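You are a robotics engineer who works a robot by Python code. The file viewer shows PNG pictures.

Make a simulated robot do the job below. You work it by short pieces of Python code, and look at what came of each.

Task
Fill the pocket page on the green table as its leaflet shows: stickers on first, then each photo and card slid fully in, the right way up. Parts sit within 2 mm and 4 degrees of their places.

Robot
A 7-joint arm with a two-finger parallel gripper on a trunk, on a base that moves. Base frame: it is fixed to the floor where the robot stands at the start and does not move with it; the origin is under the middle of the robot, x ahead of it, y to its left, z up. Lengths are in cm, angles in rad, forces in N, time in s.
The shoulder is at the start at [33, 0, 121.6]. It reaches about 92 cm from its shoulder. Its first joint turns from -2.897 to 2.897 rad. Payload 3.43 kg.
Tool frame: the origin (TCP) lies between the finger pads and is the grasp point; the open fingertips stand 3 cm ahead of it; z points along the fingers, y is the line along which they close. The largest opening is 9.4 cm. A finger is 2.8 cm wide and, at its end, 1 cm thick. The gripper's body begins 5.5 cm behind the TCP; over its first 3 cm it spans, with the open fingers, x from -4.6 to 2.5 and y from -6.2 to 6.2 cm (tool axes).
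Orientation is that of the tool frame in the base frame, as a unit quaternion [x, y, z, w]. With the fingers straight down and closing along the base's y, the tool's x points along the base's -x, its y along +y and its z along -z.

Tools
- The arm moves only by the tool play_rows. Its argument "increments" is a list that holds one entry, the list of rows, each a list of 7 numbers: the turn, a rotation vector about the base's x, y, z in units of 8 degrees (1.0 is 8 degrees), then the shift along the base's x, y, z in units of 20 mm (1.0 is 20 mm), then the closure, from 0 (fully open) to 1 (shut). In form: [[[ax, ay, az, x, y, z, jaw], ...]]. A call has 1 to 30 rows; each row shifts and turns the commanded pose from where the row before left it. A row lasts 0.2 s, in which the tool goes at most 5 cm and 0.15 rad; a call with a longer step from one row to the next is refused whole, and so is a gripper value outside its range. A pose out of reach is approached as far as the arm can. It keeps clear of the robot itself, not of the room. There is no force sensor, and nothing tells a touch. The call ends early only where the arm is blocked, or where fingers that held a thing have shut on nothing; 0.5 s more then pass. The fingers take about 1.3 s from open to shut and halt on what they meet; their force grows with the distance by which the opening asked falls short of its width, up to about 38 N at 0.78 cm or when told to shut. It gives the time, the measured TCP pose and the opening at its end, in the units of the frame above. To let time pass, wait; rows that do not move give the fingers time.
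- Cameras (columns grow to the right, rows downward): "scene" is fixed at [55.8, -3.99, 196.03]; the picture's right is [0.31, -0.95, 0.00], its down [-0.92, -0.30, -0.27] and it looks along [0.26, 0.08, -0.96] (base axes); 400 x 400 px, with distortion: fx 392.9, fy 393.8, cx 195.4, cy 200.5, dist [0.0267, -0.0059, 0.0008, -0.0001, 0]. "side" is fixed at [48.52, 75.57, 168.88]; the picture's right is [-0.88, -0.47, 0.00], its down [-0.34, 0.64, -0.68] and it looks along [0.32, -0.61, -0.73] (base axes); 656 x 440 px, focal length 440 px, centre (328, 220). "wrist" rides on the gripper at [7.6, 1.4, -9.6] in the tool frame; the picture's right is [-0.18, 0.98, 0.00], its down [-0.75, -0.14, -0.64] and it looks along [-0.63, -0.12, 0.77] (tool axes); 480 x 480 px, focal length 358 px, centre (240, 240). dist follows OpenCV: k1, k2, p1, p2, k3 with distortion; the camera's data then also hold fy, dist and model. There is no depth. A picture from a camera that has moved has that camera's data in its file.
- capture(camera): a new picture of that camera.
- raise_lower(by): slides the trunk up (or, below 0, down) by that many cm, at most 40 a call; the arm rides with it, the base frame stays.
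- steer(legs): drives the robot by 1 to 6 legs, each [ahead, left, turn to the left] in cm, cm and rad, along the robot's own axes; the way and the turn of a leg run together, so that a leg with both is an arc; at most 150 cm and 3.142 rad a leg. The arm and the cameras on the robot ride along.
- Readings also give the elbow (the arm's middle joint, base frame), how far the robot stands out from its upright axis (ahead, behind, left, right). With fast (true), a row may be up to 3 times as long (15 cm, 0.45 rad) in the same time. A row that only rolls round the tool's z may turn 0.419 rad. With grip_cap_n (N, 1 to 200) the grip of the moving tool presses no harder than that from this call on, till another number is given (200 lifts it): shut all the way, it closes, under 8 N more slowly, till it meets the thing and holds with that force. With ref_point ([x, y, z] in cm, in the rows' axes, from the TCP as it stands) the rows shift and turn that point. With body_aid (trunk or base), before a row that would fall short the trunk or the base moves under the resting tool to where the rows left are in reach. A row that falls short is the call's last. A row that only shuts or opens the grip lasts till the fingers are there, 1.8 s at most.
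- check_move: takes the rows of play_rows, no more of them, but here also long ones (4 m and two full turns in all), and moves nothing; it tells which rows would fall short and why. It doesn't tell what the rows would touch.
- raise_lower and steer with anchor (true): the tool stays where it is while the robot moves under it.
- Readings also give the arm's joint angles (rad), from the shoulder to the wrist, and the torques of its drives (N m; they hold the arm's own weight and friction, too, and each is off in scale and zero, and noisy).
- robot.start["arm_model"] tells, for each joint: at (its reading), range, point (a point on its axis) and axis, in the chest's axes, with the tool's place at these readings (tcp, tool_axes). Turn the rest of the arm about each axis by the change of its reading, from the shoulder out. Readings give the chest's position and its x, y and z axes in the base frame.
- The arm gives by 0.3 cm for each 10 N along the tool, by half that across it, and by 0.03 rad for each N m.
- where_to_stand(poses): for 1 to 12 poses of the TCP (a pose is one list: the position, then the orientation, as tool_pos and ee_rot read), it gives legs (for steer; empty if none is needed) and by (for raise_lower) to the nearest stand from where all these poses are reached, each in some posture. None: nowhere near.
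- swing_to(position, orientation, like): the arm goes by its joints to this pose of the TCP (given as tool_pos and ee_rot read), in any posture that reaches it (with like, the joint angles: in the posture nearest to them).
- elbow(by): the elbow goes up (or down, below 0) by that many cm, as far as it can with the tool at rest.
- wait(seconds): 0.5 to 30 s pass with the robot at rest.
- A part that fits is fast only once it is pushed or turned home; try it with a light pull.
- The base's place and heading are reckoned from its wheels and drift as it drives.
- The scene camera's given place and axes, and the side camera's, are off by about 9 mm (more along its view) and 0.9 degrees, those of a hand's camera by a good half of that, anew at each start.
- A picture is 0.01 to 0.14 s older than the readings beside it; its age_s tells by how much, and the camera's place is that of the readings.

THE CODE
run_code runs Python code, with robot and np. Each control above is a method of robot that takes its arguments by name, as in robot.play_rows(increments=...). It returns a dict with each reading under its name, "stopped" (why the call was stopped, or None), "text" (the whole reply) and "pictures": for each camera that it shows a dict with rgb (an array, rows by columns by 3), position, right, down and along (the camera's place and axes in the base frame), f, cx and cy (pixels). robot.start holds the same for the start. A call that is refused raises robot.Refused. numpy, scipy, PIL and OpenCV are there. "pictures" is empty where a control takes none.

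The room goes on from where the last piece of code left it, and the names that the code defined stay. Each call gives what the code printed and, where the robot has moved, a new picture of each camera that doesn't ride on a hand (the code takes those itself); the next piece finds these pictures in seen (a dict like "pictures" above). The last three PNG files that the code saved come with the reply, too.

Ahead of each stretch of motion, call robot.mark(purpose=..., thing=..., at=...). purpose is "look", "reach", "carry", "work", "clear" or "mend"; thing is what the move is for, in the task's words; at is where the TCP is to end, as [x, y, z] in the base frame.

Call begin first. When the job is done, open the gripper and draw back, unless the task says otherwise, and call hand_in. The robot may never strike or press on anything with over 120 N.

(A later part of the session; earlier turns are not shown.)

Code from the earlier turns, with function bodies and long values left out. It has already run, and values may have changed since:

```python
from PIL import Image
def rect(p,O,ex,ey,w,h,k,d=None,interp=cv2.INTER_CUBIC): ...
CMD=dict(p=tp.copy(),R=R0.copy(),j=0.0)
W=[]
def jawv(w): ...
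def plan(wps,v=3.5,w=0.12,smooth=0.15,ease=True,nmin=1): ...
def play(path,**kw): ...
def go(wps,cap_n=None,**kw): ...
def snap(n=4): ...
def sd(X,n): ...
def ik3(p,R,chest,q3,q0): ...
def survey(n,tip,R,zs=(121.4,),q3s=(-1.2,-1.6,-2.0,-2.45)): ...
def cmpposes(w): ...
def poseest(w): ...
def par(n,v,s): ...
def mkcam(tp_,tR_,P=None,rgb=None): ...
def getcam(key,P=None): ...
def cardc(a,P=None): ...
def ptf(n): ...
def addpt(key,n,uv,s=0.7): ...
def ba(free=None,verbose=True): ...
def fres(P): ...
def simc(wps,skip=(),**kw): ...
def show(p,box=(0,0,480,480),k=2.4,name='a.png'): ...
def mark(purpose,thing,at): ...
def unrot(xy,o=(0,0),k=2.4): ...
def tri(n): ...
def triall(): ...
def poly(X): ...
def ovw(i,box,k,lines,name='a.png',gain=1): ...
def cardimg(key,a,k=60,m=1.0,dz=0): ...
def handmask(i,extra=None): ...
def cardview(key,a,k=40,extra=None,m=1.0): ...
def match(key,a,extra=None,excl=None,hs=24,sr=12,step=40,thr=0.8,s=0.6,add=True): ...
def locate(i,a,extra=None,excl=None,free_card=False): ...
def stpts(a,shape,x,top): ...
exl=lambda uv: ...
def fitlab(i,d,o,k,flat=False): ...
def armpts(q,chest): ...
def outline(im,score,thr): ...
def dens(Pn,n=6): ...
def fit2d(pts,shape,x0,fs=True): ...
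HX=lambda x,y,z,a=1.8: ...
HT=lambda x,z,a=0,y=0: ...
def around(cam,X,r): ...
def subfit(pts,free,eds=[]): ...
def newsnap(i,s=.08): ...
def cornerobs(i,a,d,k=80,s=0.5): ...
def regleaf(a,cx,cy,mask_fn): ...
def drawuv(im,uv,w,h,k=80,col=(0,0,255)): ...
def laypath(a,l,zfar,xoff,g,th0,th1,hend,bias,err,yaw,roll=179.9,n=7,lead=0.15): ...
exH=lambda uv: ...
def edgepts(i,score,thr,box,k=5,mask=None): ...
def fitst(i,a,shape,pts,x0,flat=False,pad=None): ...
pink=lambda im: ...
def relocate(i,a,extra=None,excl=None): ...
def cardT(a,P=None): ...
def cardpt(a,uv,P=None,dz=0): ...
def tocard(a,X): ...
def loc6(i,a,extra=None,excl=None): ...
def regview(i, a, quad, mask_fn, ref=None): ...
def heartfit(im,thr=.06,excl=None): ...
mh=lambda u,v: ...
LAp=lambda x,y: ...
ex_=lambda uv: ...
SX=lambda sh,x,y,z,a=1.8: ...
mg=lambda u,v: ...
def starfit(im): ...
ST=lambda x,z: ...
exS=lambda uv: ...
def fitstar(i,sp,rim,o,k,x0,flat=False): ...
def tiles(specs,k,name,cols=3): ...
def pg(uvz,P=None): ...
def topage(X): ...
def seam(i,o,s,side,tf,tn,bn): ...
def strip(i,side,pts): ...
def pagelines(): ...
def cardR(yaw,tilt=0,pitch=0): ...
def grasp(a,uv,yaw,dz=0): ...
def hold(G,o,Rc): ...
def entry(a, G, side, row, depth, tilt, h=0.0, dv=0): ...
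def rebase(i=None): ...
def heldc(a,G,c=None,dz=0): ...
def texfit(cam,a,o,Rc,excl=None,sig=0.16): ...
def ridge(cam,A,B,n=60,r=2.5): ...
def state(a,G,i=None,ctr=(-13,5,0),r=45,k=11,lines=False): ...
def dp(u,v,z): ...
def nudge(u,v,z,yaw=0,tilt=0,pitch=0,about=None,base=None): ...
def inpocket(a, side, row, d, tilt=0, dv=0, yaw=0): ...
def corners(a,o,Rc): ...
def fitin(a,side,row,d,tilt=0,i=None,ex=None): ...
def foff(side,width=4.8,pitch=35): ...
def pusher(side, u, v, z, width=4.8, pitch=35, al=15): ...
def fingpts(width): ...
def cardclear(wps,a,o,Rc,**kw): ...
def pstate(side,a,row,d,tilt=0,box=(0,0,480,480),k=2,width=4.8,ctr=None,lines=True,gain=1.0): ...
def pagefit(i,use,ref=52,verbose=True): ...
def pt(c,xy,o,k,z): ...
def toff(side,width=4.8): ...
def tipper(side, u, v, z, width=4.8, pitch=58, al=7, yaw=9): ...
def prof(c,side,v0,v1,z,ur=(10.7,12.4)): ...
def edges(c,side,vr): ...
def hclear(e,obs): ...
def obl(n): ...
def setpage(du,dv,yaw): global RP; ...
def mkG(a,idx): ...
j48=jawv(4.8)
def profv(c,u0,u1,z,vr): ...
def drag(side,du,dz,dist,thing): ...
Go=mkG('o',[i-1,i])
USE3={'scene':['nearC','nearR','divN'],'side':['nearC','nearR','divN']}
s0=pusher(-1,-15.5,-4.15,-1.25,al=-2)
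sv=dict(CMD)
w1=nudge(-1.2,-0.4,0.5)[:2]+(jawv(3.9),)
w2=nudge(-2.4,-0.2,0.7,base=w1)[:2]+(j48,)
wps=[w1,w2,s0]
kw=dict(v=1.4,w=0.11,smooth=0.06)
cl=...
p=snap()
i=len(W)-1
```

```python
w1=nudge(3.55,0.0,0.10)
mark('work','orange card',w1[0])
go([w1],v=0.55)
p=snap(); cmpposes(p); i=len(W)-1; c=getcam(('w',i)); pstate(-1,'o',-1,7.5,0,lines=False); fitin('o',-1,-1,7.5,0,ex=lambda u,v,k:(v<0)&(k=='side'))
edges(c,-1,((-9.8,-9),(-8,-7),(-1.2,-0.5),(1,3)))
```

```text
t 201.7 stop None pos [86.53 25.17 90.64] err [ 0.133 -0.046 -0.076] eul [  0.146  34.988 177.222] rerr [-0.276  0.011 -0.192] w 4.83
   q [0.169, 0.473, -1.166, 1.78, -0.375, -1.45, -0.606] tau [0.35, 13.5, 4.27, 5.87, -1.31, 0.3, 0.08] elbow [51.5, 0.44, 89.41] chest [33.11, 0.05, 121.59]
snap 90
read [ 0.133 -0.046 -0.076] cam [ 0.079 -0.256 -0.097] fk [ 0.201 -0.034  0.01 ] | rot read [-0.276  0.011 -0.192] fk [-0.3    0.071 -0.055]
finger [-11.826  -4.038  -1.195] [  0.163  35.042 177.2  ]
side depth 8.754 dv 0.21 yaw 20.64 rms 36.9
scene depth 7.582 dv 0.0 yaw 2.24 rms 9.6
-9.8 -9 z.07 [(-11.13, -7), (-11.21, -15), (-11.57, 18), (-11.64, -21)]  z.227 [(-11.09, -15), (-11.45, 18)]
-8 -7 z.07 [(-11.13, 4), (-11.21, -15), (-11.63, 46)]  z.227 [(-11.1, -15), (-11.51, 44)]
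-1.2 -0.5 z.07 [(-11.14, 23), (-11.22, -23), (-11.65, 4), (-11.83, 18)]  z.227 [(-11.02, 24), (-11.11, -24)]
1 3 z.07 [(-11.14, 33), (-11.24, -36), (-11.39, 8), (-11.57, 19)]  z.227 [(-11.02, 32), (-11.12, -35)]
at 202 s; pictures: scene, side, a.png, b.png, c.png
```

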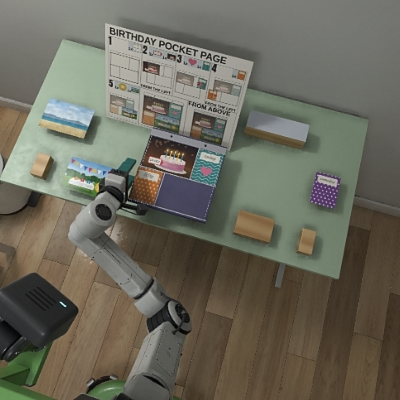

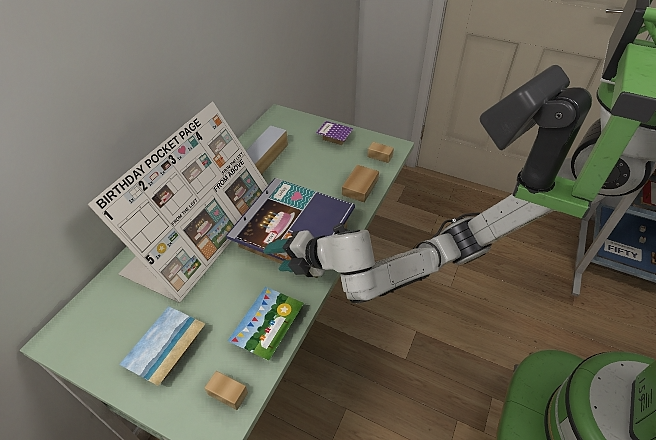

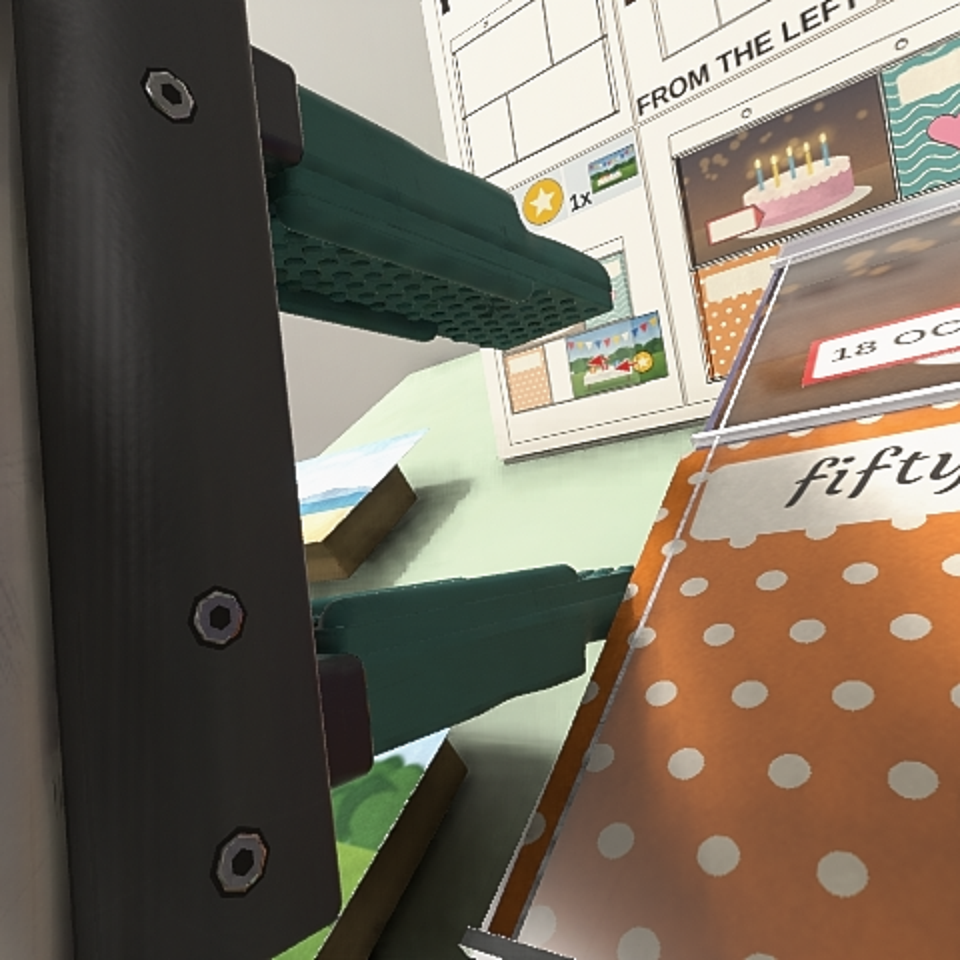

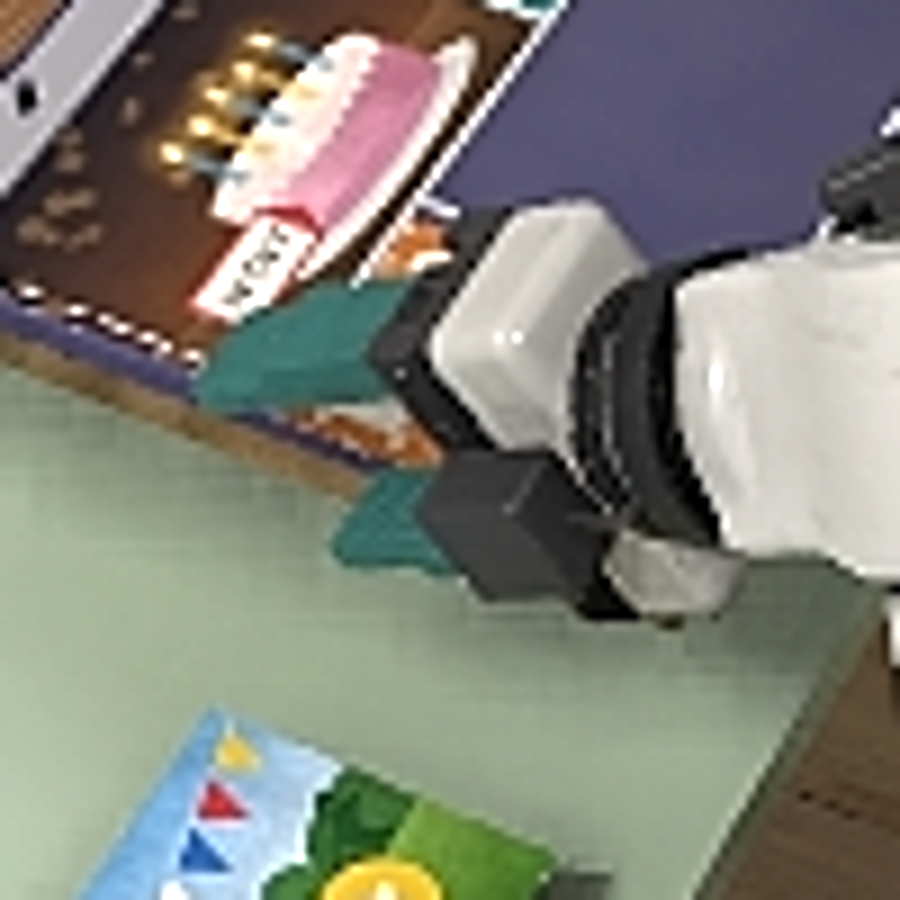

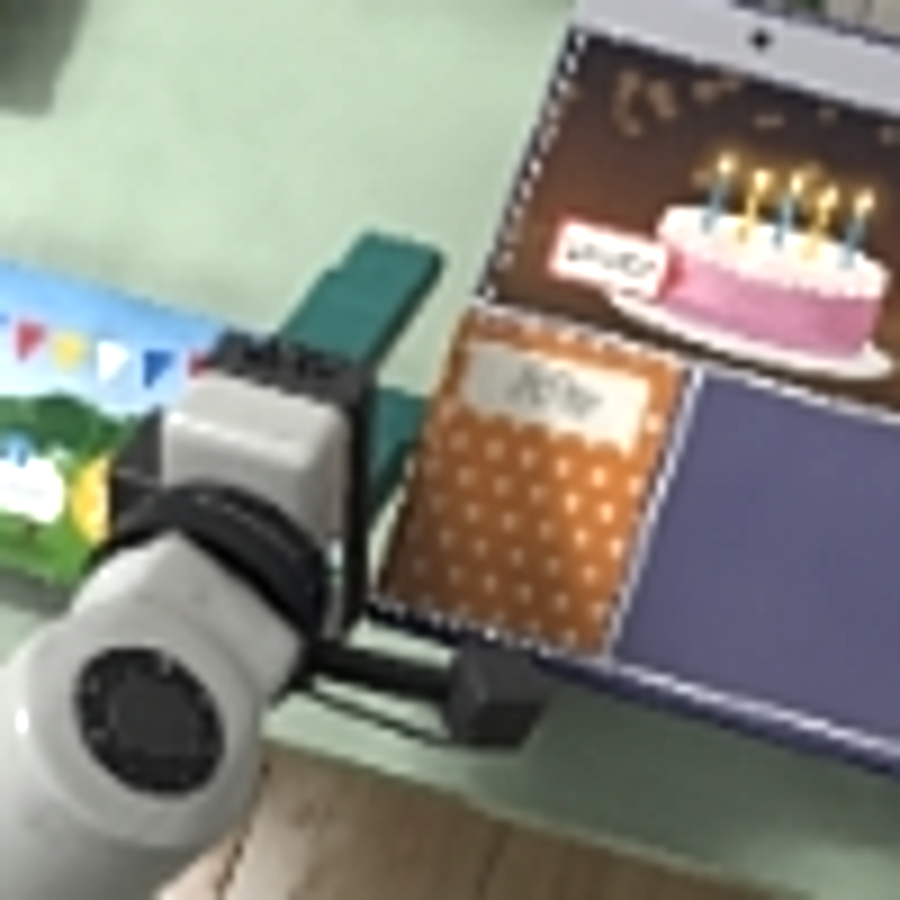

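```python
rebase()
t1=tipper(-1,-11.72,-3.0,0.5)
mark('reach','orange card',t1[0])
go([nudge(-0.7,-0.2,0),t1],v=1.3,w=0.09)
p=snap(); cmpposes(p); i=len(W)-1; c=getcam(('w',i))
print('corner',topage(c['tp']+c['tR']@toff(-1)))
edges(c,-1,((-9.6,-9.1),(-7.4,-6.9),(-5.2,-4.7),(-1.0,-0.5),(1,3),(8,10)))
print('near',profv(c,-10.8,-9,0.227,(-11.1,-10.1))); print('mid',profv(c,-10.8,-9,0.227,(-0.6,0.6))); print('far',profv(c,-10.8,-9,0.227,(10,11.2)))
show(p,(0,0,480,480),2,'a.png')
```

```text
t 203.5 stop None pos [84.36 25.28 89.43] err [-0.129  0.116 -0.013] eul [   4.495   57.137 -166.371] rerr [ 0.329 -0.162  0.038] w 4.83
   q [0.047, 0.527, -0.958, 1.822, 0.003, -1.742, -0.483] tau [-0.77, 15.02, 3.57, 6.44, -1.23, 0.29, 0.12] elbow [53.63, 2.05, 90.32] chest [33.11, 0.05, 121.59]
snap 91
read [-0.129  0.116 -0.013] cam [-0.21  -0.054  0.064] fk [-0.029  0.013  0.056] | rot read [ 0.329 -0.162  0.038] fk [ 0.237 -0.203  0.09 ]
corner [[-11.771  -3.123   0.54 ]]
-9.6 -9.1 z.07 [(-10.75, -9), (-11.26, 32), (-11.35, -27), (-11.52, 13), (-11.68, 5), (-11.74, -37), (-11.8, -16)]  z.227 [(-11.16, 33), (-11.25, -30)]
-7.4 -6.9 z.07 [(-10.83, -11), (-11.27, 37), (-11.36, -38), (-11.59, 14), (-11.79, 5)]  z.227 [(-10.73, -13), (-11.17, 41)]
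-5.2 -4.7 z.07 [(-10.9, -6), (-11.28, 15), (-11.37, -22), (-11.67, 9), (-11.88, 29), (-11.94, -4)]  z.227 [(-11.18, 15), (-11.26, -23)]
-1.0 -0.5 z.07 [(-11.29, 31), (-11.39, -21), (-11.81, 4), (-11.87, 4), (-11.98, 8), (-12.04, 7), (-12.35, -16)]  z.227 [(-11.18, 36), (-11.28, -31)]
1 3 z.07 [(-11.29, 35), (-11.39, -39), (-11.56, 9), (-11.74, 19)]  z.227 [(-11.18, 34), (-11.28, -38)]
8 10 z.07 [(-11.3, 26), (-11.41, -30), (-11.59, 16), (-11.74, 13)]  z.227 [(-11.2, 27), (-11.31, -26)]
near [(-10.92, -2), (-10.85, 68), (-10.8, -3), (-10.74, -36), (-10.68, 2), (-10.53, -13), (-10.13, -2)]
mid [(-0.55, 14), (-0.33, -5), (-0.17, 16), (0.07, -25), (0.22, 3)]
far [(10.11, -4), (10.23, -3), (10.42, 2), (10.5, -2), (10.63, -4), (10.75, -4), (10.88, -3), (11.01, -3), (11.15, -3)]
at 204 s; pictures: scene, side, a.png
```

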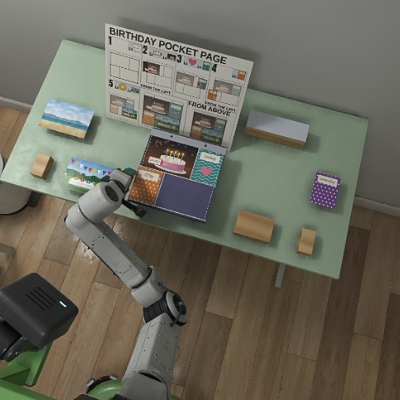

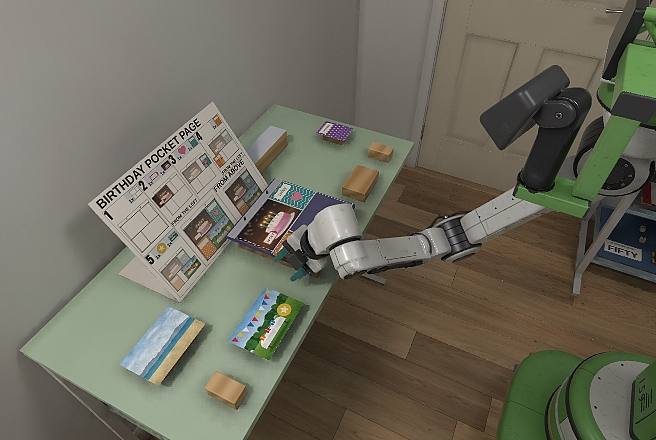

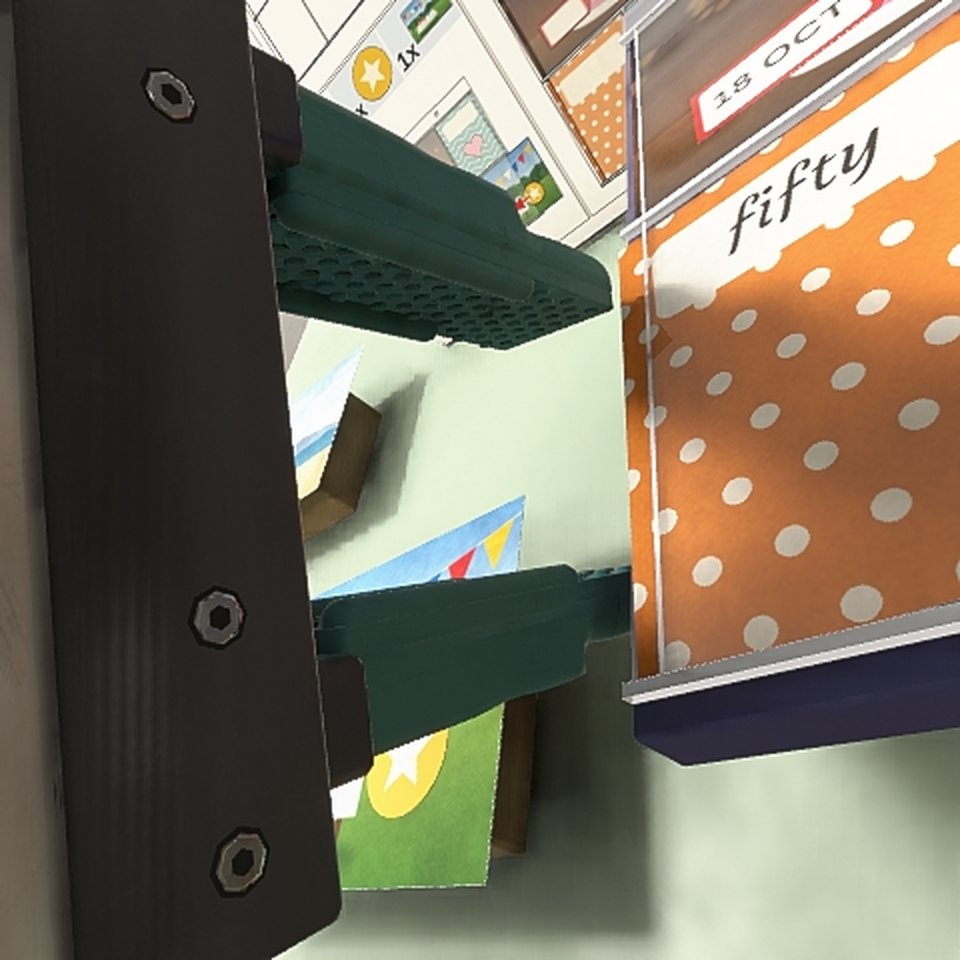

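```python
def drag(side,du,dz,dist,thing,dv=0):
    w1=nudge(du,0,dz); w2=nudge(-side*dist,dv,0,base=w1)
    mark('work',thing,w2[0])
    path=plan([w1],v=0.2); sv=dict(CMD); CMD.update(p=w1[0],R=w1[1]); path+=[path[-1]]+plan([w2],v=0.15); CMD.update(sv)
    play(path)
rebase(); drag(-1,-0.01,-0.62,0.50,'orange card',0.07)
p=snap(); cmpposes(p); i=len(W)-1; c=getcam(('w',i))
print('corner',topage(c['tp']+c['tR']@toff(-1)))
edges(c,-1,((-9.6,-9.1),(-7.4,-6.9),(-5.2,-4.7),(-1.0,-0.5),(1,3),(8,10)))
print('near',profv(c,-10.8,-9,0.227,(-11.1,-10.1))); print('mid',profv(c,-10.8,-9,0.227,(-0.7,0.6)))
pstate(-1,'o',-1,7.9,0,lines=False); fitin('o',-1,-1,7.9,0,ex=lambda u,v,k:(v<0)&(k=='side')|(v<-2)); fitin('t',1,1,7.9,0); fitin('c',-1,1,15.54,0)
```

```text
t 206.2 stop None pos [84.59 24.77 88.9 ] err [0.144 0.057 0.039] eul [   4.346   57.357 -166.701] rerr [-0.135  0.202  0.102] w 4.84
   q [0.056, 0.518, -0.958, 1.817, 0.002, -1.733, -0.494] tau [0.7, 13.8, 3.7, 5.03, -0.9, -0.07, 0.05] elbow [53.38, 1.8, 90.73] chest [33.1, 0.05, 121.6]
snap 92
read [0.144 0.057 0.039] cam [-0.106 -0.098  0.163] fk [0.093 0.081 0.094] | rot read [-0.135  0.202  0.102] fk [-0.213  0.261  0.103]
corner [[-11.306  -3.017   0.014]]
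-9.6 -9.1 z.07 [(-11.07, 36), (-11.16, -20), (-11.29, 5), (-11.34, -28), (-11.59, -25)]  z.227 [(-10.95, 37), (-11.04, -19)]
-7.4 -6.9 z.07 [(-11.08, 32), (-11.16, -31), (-11.22, 12), (-11.35, 6), (-11.4, -39), (-11.6, 46), (-11.65, -6)]  z.227 [(-10.97, 33), (-11.05, -32)]
-5.2 -4.7 z.07 [(-11.08, 30), (-11.17, -31), (-11.26, 7), (-11.42, 5), (-11.47, -24), (-11.6, 48), (-11.66, -6)]  z.227 [(-10.97, 23), (-11.05, -25)]
-1.0 -0.5 z.07 [(-11.07, 24), (-11.17, -24), (-11.28, 5), (-11.38, 6), (-11.49, 4), (-11.55, 4), (-11.65, 7), (-11.81, -9), (-11.97, -7)]  z.227 [(-10.95, 23), (-11.06, -22)]
1 3 z.07 [(-11.11, 28), (-11.18, -25), (-11.34, 11), (-11.58, 17), (-11.96, -4), (-12.09, 5), (-12.14, 5)]  z.227 [(-10.99, 30), (-11.06, -25)]
8 10 z.07 [(-11.1, 27), (-11.24, -34), (-11.39, 17), (-11.61, 15), (-11.69, -4)]  z.227 [(-10.98, 24), (-11.13, -28)]
near [(-10.94, -2), (-10.88, 71), (-10.82, -3), (-10.76, -41), (-10.7, 2), (-10.59, 5), (-10.55, -10), (-10.5, 2), (-10.15, -4)]
mid [(-0.64, 13), (-0.44, -5), (-0.26, 14), (-0.02, -23), (0.12, 2)]
finger [-12.431  -7.936  -2.888] [   4.266   57.365 -166.809]
side depth 8.246 dv -0.076 yaw 6.79 rms 42.4
scene depth 7.874 dv 0.019 yaw 1.62 rms 14.1
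side depth 7.766 dv 0.04 yaw 1.13 rms 21.7
scene depth 7.745 dv 0.049 yaw 1.08 rms 8.0
side depth 15.583 dv -0.093 yaw 0.32 rms 14.4
scene depth 15.612 dv -0.066 yaw 0.22 rms 8.0
at 206 s; pictures: scene, side, a.png, b.png, c.png
```

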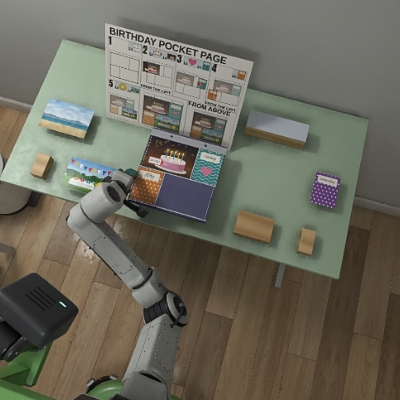

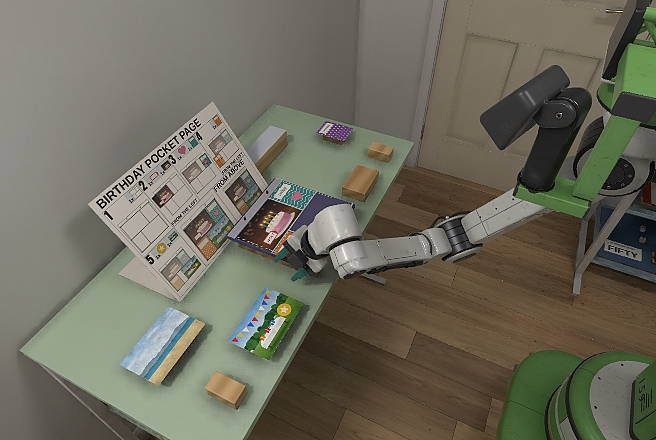

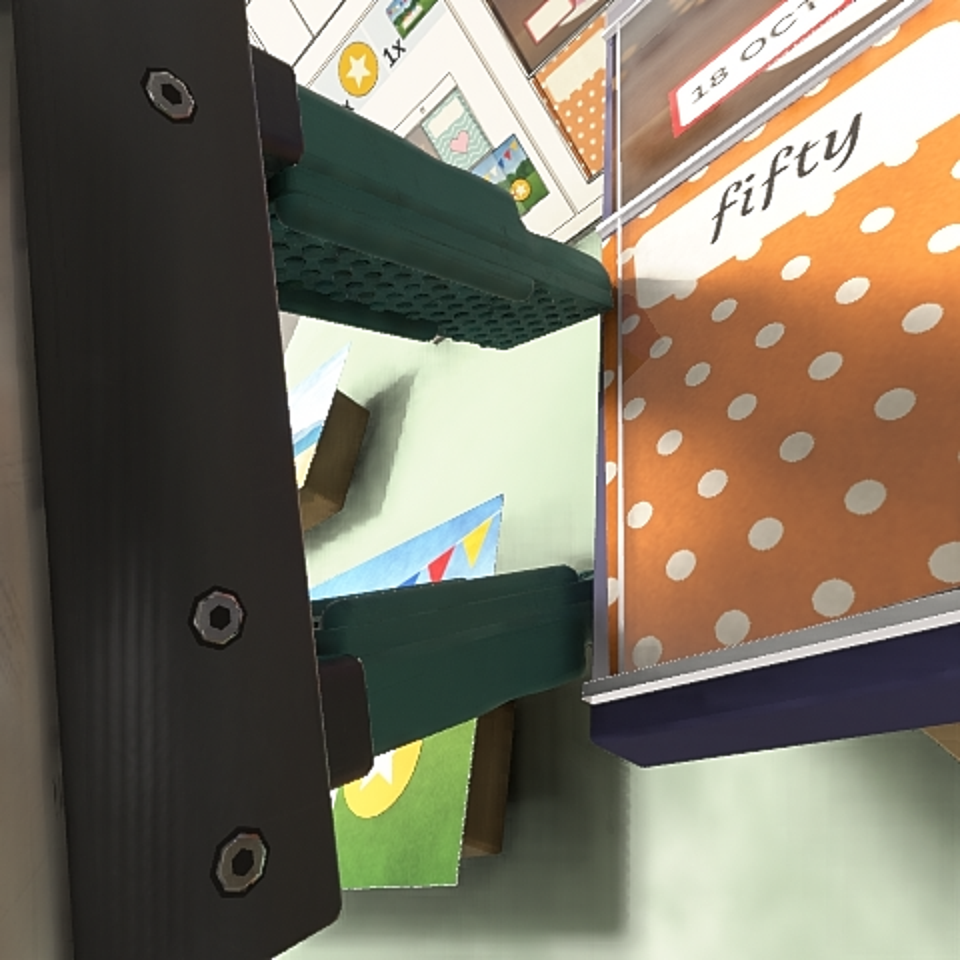

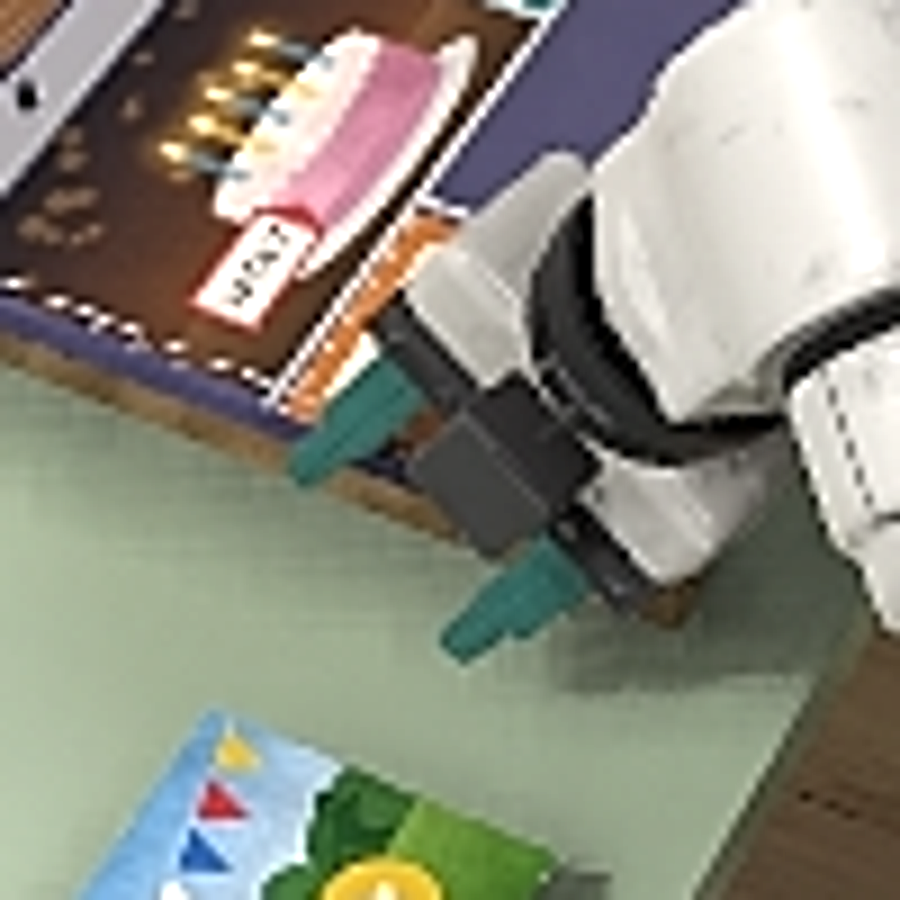

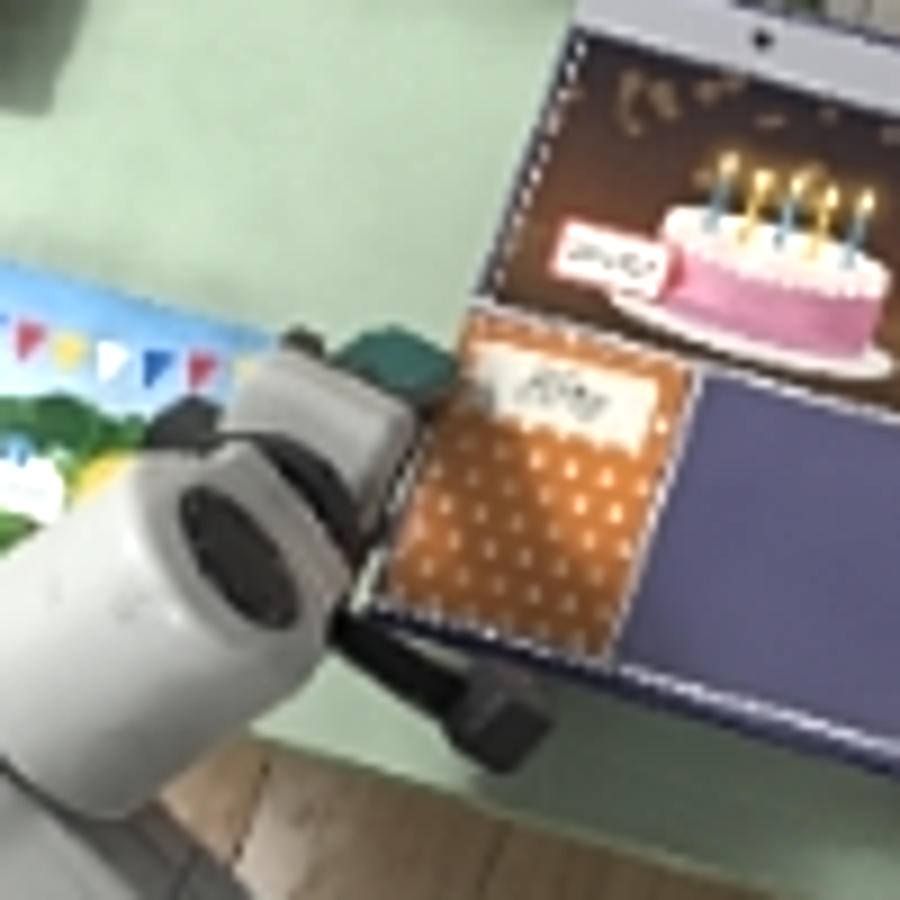

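```python
cp=CMD['p']+CMD['R']@toff(-1)
w1=nudge(0.2,0.03,0.0,yaw=-1.3,about=cp)
go([w1],nmin=3,ease=False)
p=snap(); cmpposes(p); i=len(W)-1; c=getcam(('w',i))
print('corner',topage(c['tp']+c['tR']@toff(-1)))
edges(c,-1,((-9.6,-9.1),(-7.4,-6.9),(-5.2,-4.7),(-1.0,-0.5),(1,3),(8,10)))
print('near',profv(c,-10.8,-9,0.227,(-11.1,-10.1))); print('mid',profv(c,-10.8,-9,0.227,(-0.7,0.6)))
pstate(-1,'o',-1,7.9,0,lines=False); fitin('o',-1,-1,7.9,0,ex=lambda u,v,k:(v<0)&(k=='side')|(v<-2)); fitin('t',1,1,7.9,0); fitin('c',-1,1,15.54,0)
```

```text
t 207.2 stop None pos [84.62 24.6  88.98] err [0.099 0.007 0.119] eul [   3.096   57.388 -166.591] rerr [-0.073  0.239  0.059] w 4.84
   q [0.052, 0.52, -0.955, 1.813, -0.007, -1.738, -0.473] tau [1.3, 13.31, 4.03, 4.83, -1.28, -0.4, 0.15] elbow [53.47, 2.33, 90.82] chest [33.1, 0.06, 121.6]
snap 93
read [0.099 0.007 0.119] cam [-0.128 -0.103  0.196] fk [0.12  0.062 0.18 ] | rot read [-0.073  0.239  0.059] fk [-0.041  0.105  0.009]
corner [[-11.077  -2.997   0.085]]
-9.6 -9.1 z.07 [(-11.0, 29), (-11.07, -25), (-11.13, 4), (-11.28, -25), (-11.52, -16), (-11.64, -7)]  z.227 [(-10.88, 32), (-10.96, -21)]
-7.4 -6.9 z.07 [(-11.01, 45), (-11.09, -34), (-11.14, 10), (-11.28, 5), (-11.34, -25), (-11.53, -5), (-11.59, -4), (-11.65, 49), (-11.7, -8)]  z.227 [(-10.9, 45), (-10.97, -29)]
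-5.2 -4.7 z.07 [(-11.04, 19), (-11.12, -20), (-11.21, 8), (-11.34, 4), (-11.42, -13), (-11.65, 37), (-11.72, -6)]  z.227 [(-10.92, 20), (-11.01, -21)]
-1.0 -0.5 z.07 [(-10.84, -4), (-11.05, 27), (-11.15, -33), (-11.36, 5), (-11.41, 5), (-11.57, -16), (-11.68, -4)]  z.227 [(-10.93, 26), (-11.03, -35)]
1 3 z.07 [(-11.07, 29), (-11.17, -38), (-11.35, 10), (-11.58, -7), (-11.65, 29), (-11.72, -5), (-12.04, -4), (-12.16, 6)]  z.227 [(-10.97, 28), (-11.06, -33)]
8 10 z.07 [(-11.15, 24), (-11.23, -37), (-11.38, 19), (-11.6, 7), (-11.66, 8)]  z.227 [(-11.03, 25), (-11.11, -32)]
near [(-10.97, -2), (-10.91, 66), (-10.85, -3), (-10.78, -39), (-10.73, 2), (-10.61, 6), (-10.57, -11), (-10.53, 2), (-10.18, -3)]
mid [(-0.68, -10), (-0.59, 15), (-0.36, -6), (-0.19, 15), (0.05, -23), (0.2, 2)]
finger [-12.324  -7.886  -2.819] [   3.001   57.32  -166.673]
side depth 10.031 dv 1.371 yaw 55.23 rms 31.8
scene depth 7.985 dv -0.058 yaw 1.74 rms 14.3
side depth 7.728 dv 0.05 yaw 1.38 rms 22.4
scene depth 7.707 dv 0.056 yaw 1.36 rms 8.2
side depth 15.614 dv -0.132 yaw 0.49 rms 14.3
scene depth 15.654 dv -0.106 yaw 0.51 rms 7.8
at 207 s; pictures: scene, side, a.png, b.png, c.png
```

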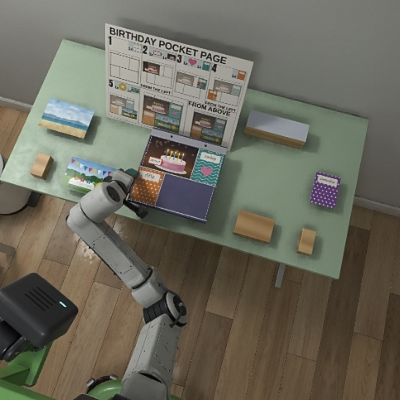

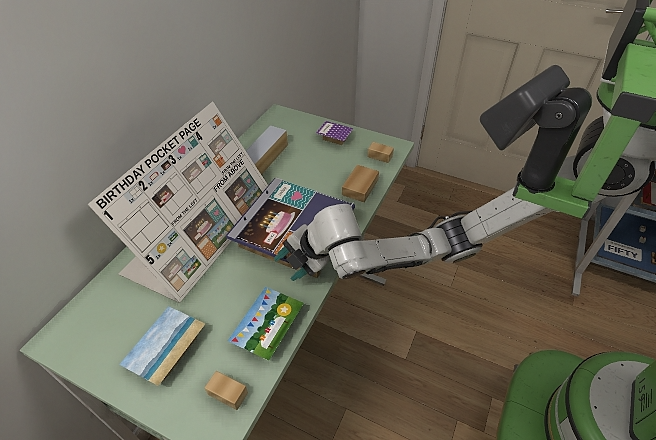

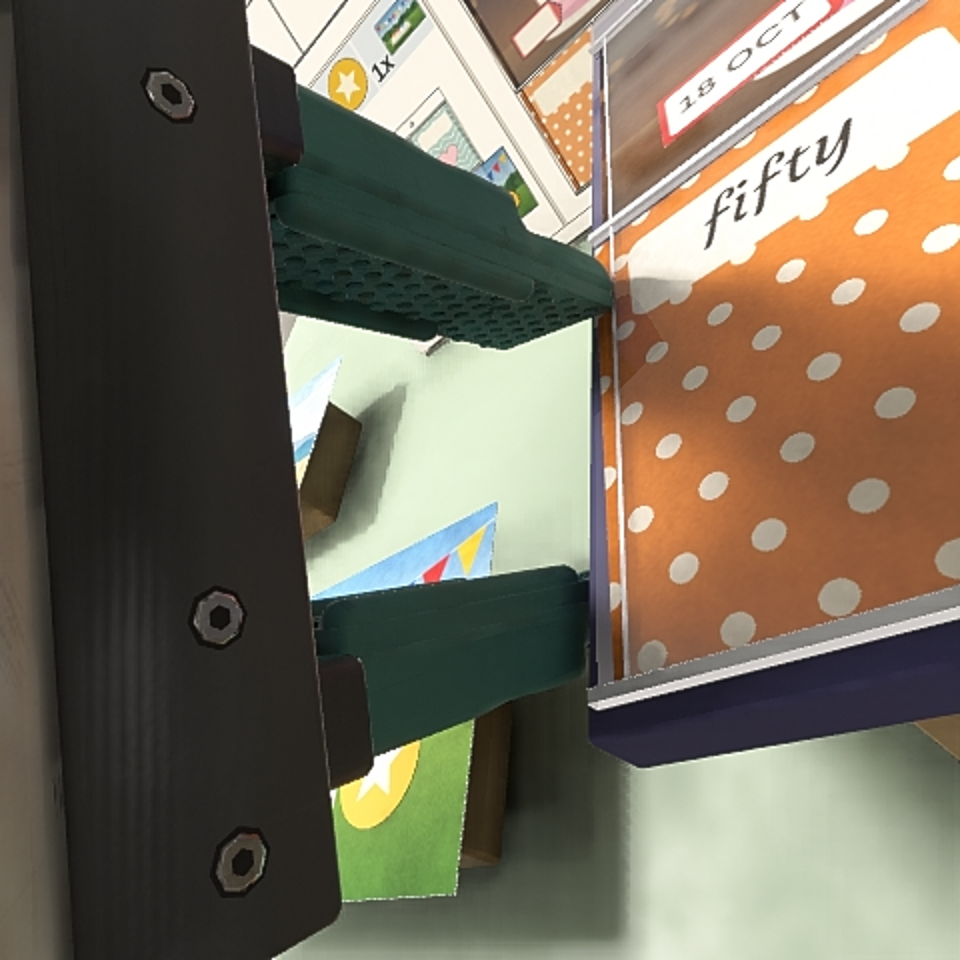

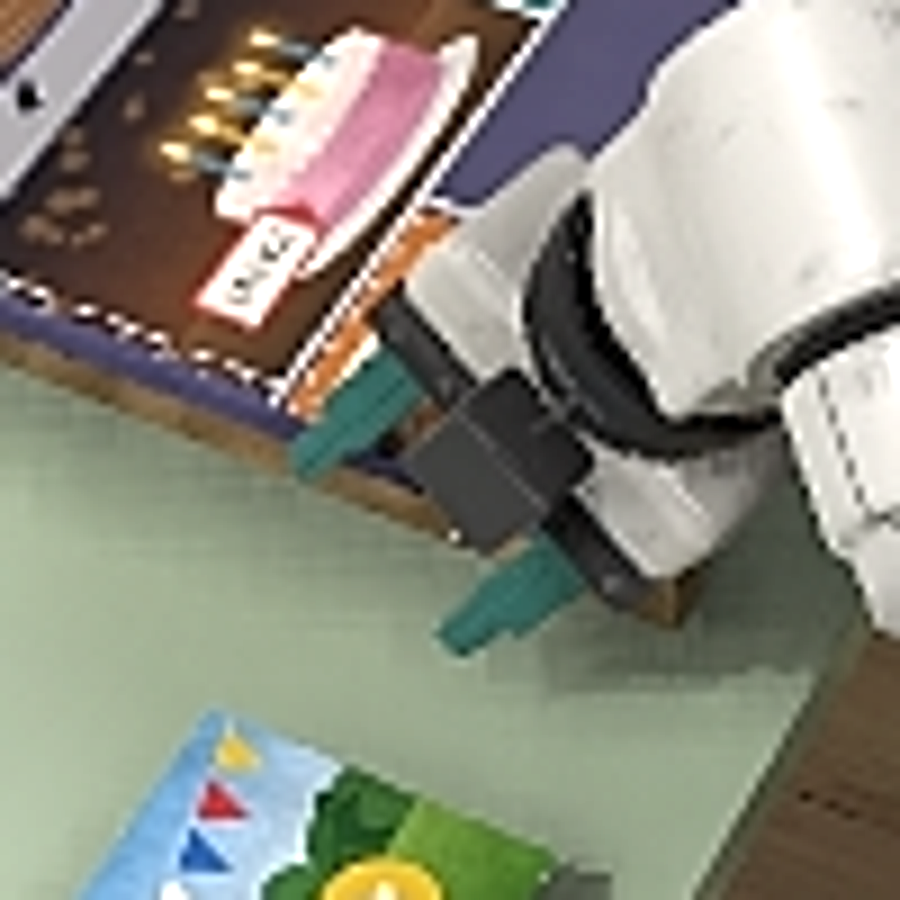

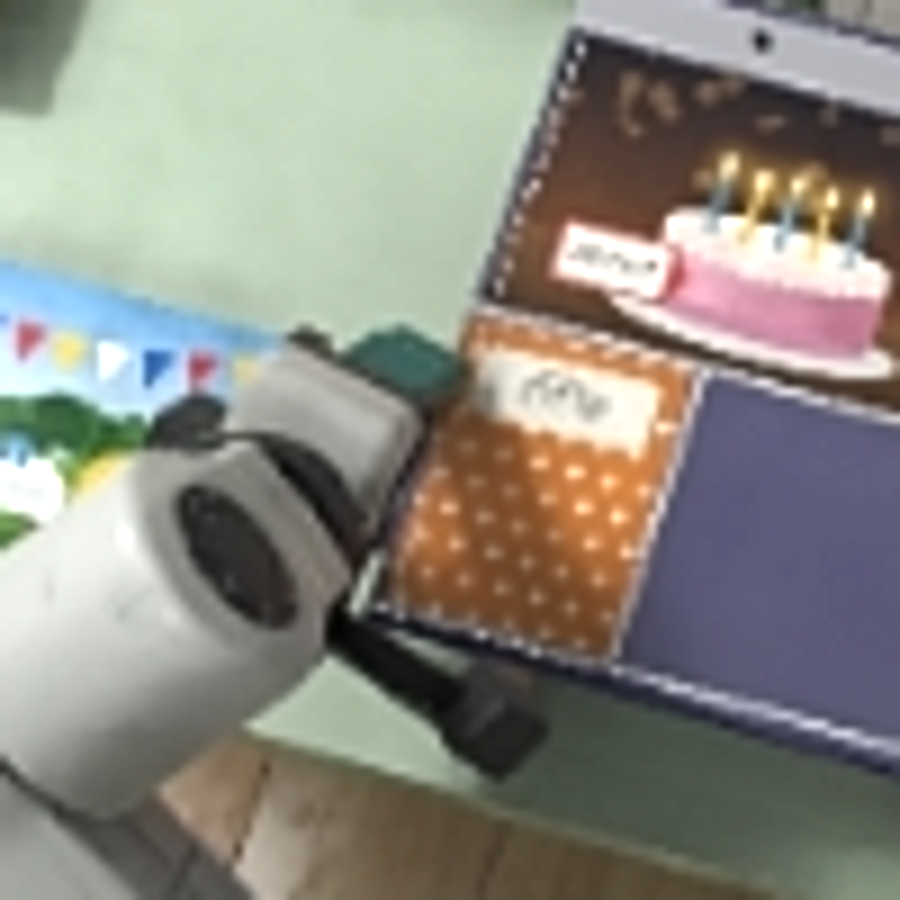

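```python
w1=nudge(-0.08,0,0.45); w2=nudge(-0.33,1.2,0.1,base=w1)
mark('reach','orange card',w2[0])
go([w1,w2],v=0.3,smooth=0.03)
p=snap(); cmpposes(p); i=len(W)-1; c=getcam(('w',i))
print('corner',topage(c['tp']+c['tR']@toff(-1)))
edges(c,-1,((-9.6,-9.1),(-7.4,-6.9),(-5.2,-4.7),(-2.0,-1.2),(1,3),(8,10)))
print('near',profv(c,-10.8,-9,0.227,(-11.1,-10.1))); print('mid',profv(c,-10.8,-9,0.227,(-0.7,0.6)))
pstate(-1,'o',-1,7.9,0,lines=False); fitin('o',-1,-1,7.9,0,ex=lambda u,v,k:(v<0)&(k=='side')|(v<-2)); fitin('t',1,1,7.9,0); fitin('c',-1,1,15.54,0)
O_,A,B=pg([(-12.5,3,.07),(-11.5,3,.07),(-12.5,2,.07)]); Image.fromarray(rect(c,O_,A-O_,B-O_,5,14.5,70)).save('b.png')
```

```text
t 208.9 stop None pos [85.82 25.1  89.37] err [ 0.114  0.057 -0.041] eul [   2.767   57.568 -166.753] rerr [-0.169  0.415 -0.134] w 4.83
   q [0.033, 0.555, -0.941, 1.773, 0.017, -1.733, -0.464] tau [-0.54, 16.16, 3.49, 6.6, -1.13, 0.44, 0.08] elbow [54.28, 2.42, 91.11] chest [33.12, 0.05, 121.59]
snap 94
read [ 0.114  0.057 -0.041] cam [-0.068 -0.159 -0.009] fk [ 0.061 -0.002 -0.048] | rot read [-0.169  0.415 -0.134] fk [-0.222  0.393 -0.2  ]
corner [[-11.448  -1.807   0.425]]
-9.6 -9.1 z.07 [(-11.03, 5), (-11.12, -9), (-11.33, -4), (-11.57, -23), (-11.68, 11)]  z.227 [(-11.47, -23), (-11.57, 11)]
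-7.4 -6.9 z.07 [(-11.05, 39), (-11.14, -31), (-11.2, 14), (-11.33, 4), (-11.4, -36), (-11.59, -7), (-11.69, 32), (-11.86, -7), (-12.24, -5)]  z.227 [(-10.95, 38), (-11.04, -31)]
-5.2 -4.7 z.07 [(-11.07, 20), (-11.15, -17), (-11.25, 16), (-11.4, 6), (-11.46, -37), (-11.61, -6), (-11.68, 30)]  z.227 [(-10.97, 16), (-11.06, -14)]
-2.0 -1.2 z.07 [(-10.76, -7), (-11.11, 4), (-11.18, -14), (-11.55, 5), (-11.6, -7), (-11.68, 39), (-11.76, -4)]  z.227 [(-11.08, -15), (-11.58, 34)]
1 3 z.07 [(-11.11, 36), (-11.21, -39), (-11.38, 8), (-11.68, 14)]  z.227 [(-11.02, 38), (-11.11, -38)]
8 10 z.07 [(-11.16, 28), (-11.27, -37), (-11.43, 19), (-11.68, 8), (-11.88, 4), (-12.02, -4), (-12.32, 4)]  z.227 [(-11.07, 25), (-11.17, -35)]
near [(-10.87, 75), (-10.79, -48), (-10.74, 2), (-10.61, 14), (-10.57, -8), (-10.53, 3), (-10.16, -3)]
mid [(-0.68, -17), (-0.57, 18), (-0.46, -2), (-0.36, -4), (-0.22, 16), (0.01, -30), (0.14, 2)]
finger [-12.708  -6.702  -2.462] [   2.647   57.548 -166.838]
side depth 8.654 dv -0.229 yaw 16.66 rms 37.2
scene depth 7.966 dv -0.04 yaw 1.08 rms 15.3
side depth 7.732 dv 0.044 yaw 1.36 rms 22.3
scene depth 7.713 dv 0.051 yaw 1.3 rms 8.3
side depth 15.609 dv -0.129 yaw 0.46 rms 14.4
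scene depth 15.648 dv -0.103 yaw 0.46 rms 7.8
at 209 s; pictures: scene, side, a.png, c.png, b.png
```

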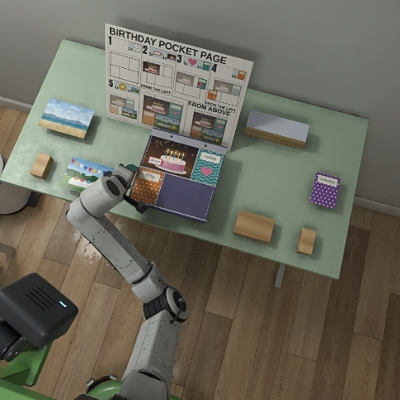

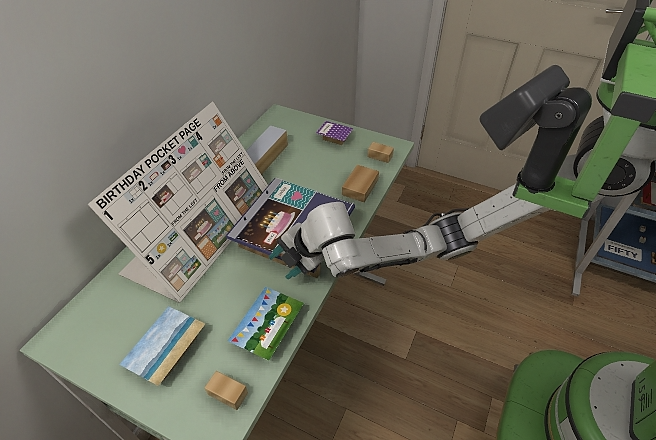

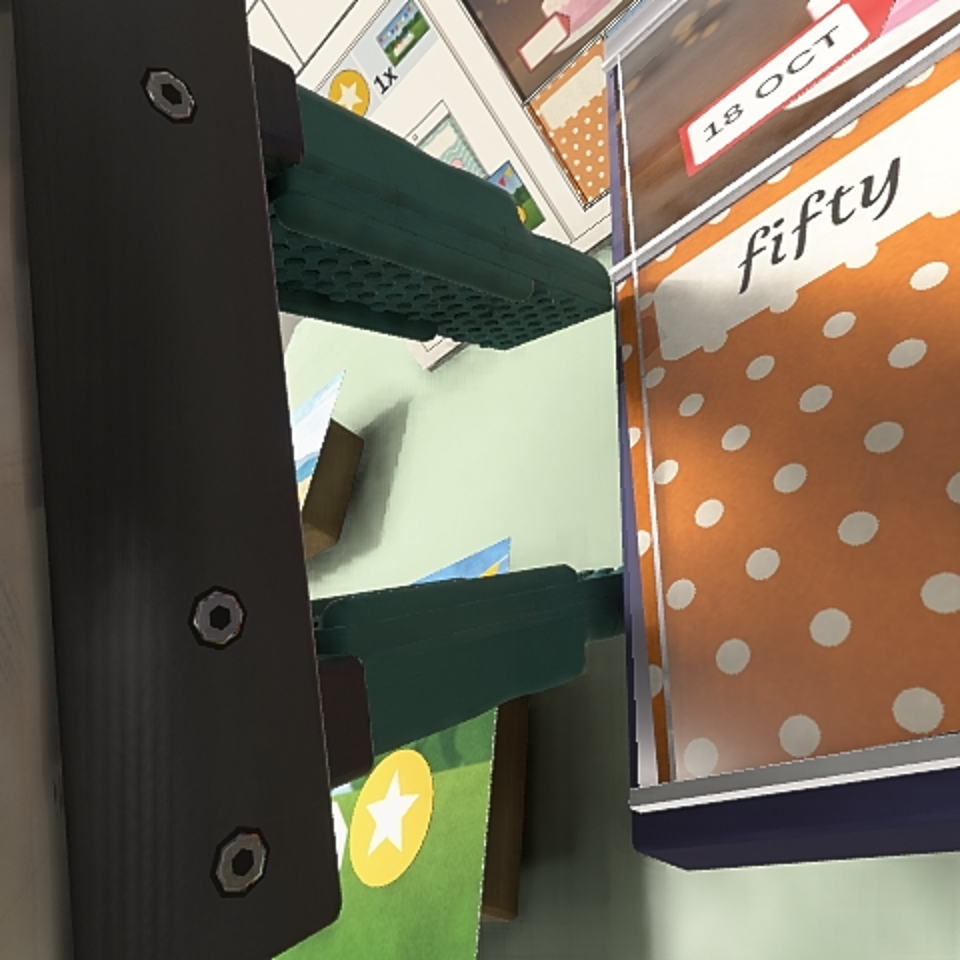

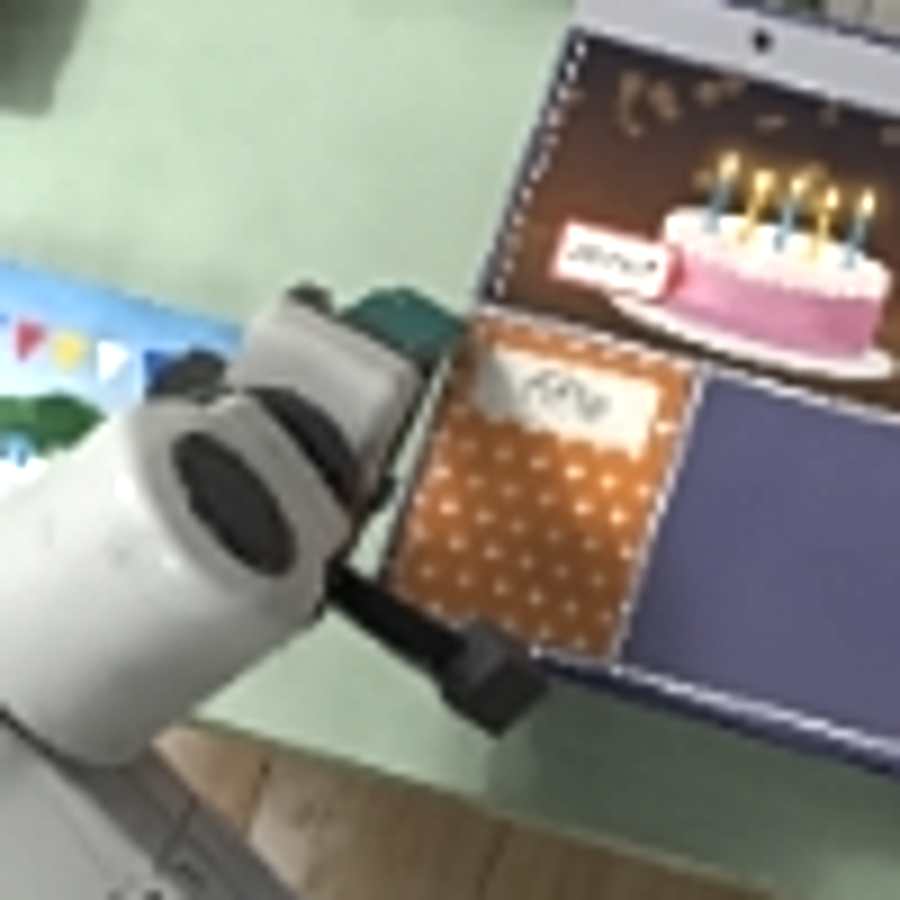

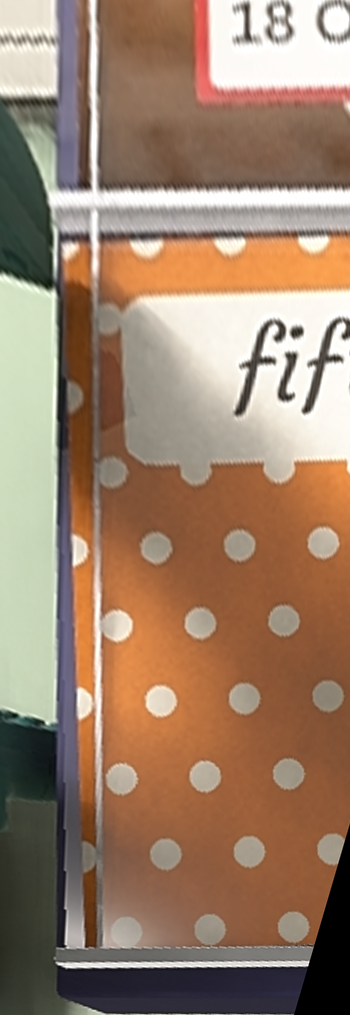

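```python
rebase(); drag(-1,-0.02,-0.49,0.33,'orange card',0.14)
w2=nudge(-0.1,-0.02,0.8); mark('clear','orange card',w2[0]); go([w2],v=0.3)
p=snap(); i=len(W)-1; c=getcam(('w',i))
print('corner',topage(c['tp']+c['tR']@toff(-1)))
edges(c,-1,((-9.6,-9.1),(-7.4,-6.9),(-5.2,-4.7),(-2.0,-1.2),(1,3),(8,10)))
pstate(-1,'o',-1,7.9,0,lines=False); fitin('o',-1,-1,8,0,ex=lambda u,v,k:(v<0)&(k=='side')|(v<-2)); fitin('t',1,1,7.9,0); fitin('c',-1,1,15.54,0)
O_,A,B=pg([(-12.5,3,.07),(-11.5,3,.07),(-12.5,2,.07)]); Image.fromarray(rect(c,O_,A-O_,B-O_,5,14.5,70)).save('b.png')
```

```text
t 210.9 stop None pos [85.88 24.82 88.97] err [-0.009  0.109  0.077] eul [   2.887   57.302 -166.709] rerr [ 0.081 -0.243  0.132] w 4.83
   q [0.04, 0.548, -0.942, 1.77, 0.01, -1.717, -0.471] tau [0.62, 13.93, 3.98, 5.2, -1.02, 0.13, 0.08] elbow [54.34, 2.3, 91.25] chest [33.1, 0.05, 121.6]
t 212.1 stop None pos [86.02 24.95 89.63] err [ 0.154  0.14  -0.063] eul [   2.729   57.593 -166.715] rerr [ 0.064  0.047 -0.022] w 4.84
   q [0.035, 0.56, -0.935, 1.777, 0.021, -1.737, -0.469] tau [-1.0, 16.06, 4.0, 6.07, -1.17, 0.36, 0.1] elbow [54.73, 2.41, 91.52] chest [33.11, 0.05, 121.59]
snap 95
corner [[-11.272  -1.598   0.755]]
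-9.6 -9.1 z.07 [(-11.09, -8), (-11.18, -9), (-11.35, 11), (-11.58, 4), (-11.63, -34), (-11.74, 12)]  z.227 [(-11.52, -32), (-11.63, 12)]
-7.4 -6.9 z.07 [(-11.1, 38), (-11.19, -28), (-11.37, -25), (-11.63, -7), (-11.74, -20)]  z.227 [(-11.0, 38), (-11.09, -22)]
-5.2 -4.7 z.07 [(-11.12, 32), (-11.21, -19), (-11.32, 5), (-11.38, -24), (-11.66, -7), (-11.74, 41), (-11.8, -6)]  z.227 [(-11.02, 30), (-11.28, -30)]
-2.0 -1.2 z.07 [(-11.0, -4), (-11.14, 11), (-11.23, -16), (-11.39, -5), (-11.65, -5), (-11.73, 55), (-11.8, -7)]  z.227 [(-11.04, 12), (-11.13, -19)]
1 3 z.07 [(-11.15, 37), (-11.26, -39), (-11.42, 9), (-11.74, 19), (-11.96, -4)]  z.227 [(-11.05, 36), (-11.15, -40)]
8 10 z.07 [(-11.19, 28), (-11.3, -36), (-11.46, 16), (-11.72, 9), (-11.8, -4), (-12.09, -4), (-12.37, 4)]  z.227 [(-11.09, 25), (-11.2, -32)]
finger [-12.54   -6.491  -2.133] [   2.697   57.52  -166.724]
side depth 9.923 dv 0.269 yaw 18.96 rms 34.2
scene depth 8.07 dv -0.007 yaw -0.26 rms 14.8
side depth 7.733 dv 0.043 yaw 1.35 rms 22.3
scene depth 7.713 dv 0.051 yaw 1.3 rms 8.3
side depth 15.609 dv -0.134 yaw 0.52 rms 14.9
scene depth 15.649 dv -0.104 yaw 0.46 rms 7.8
at 212 s; pictures: scene, side, a.png, c.png, b.png
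```

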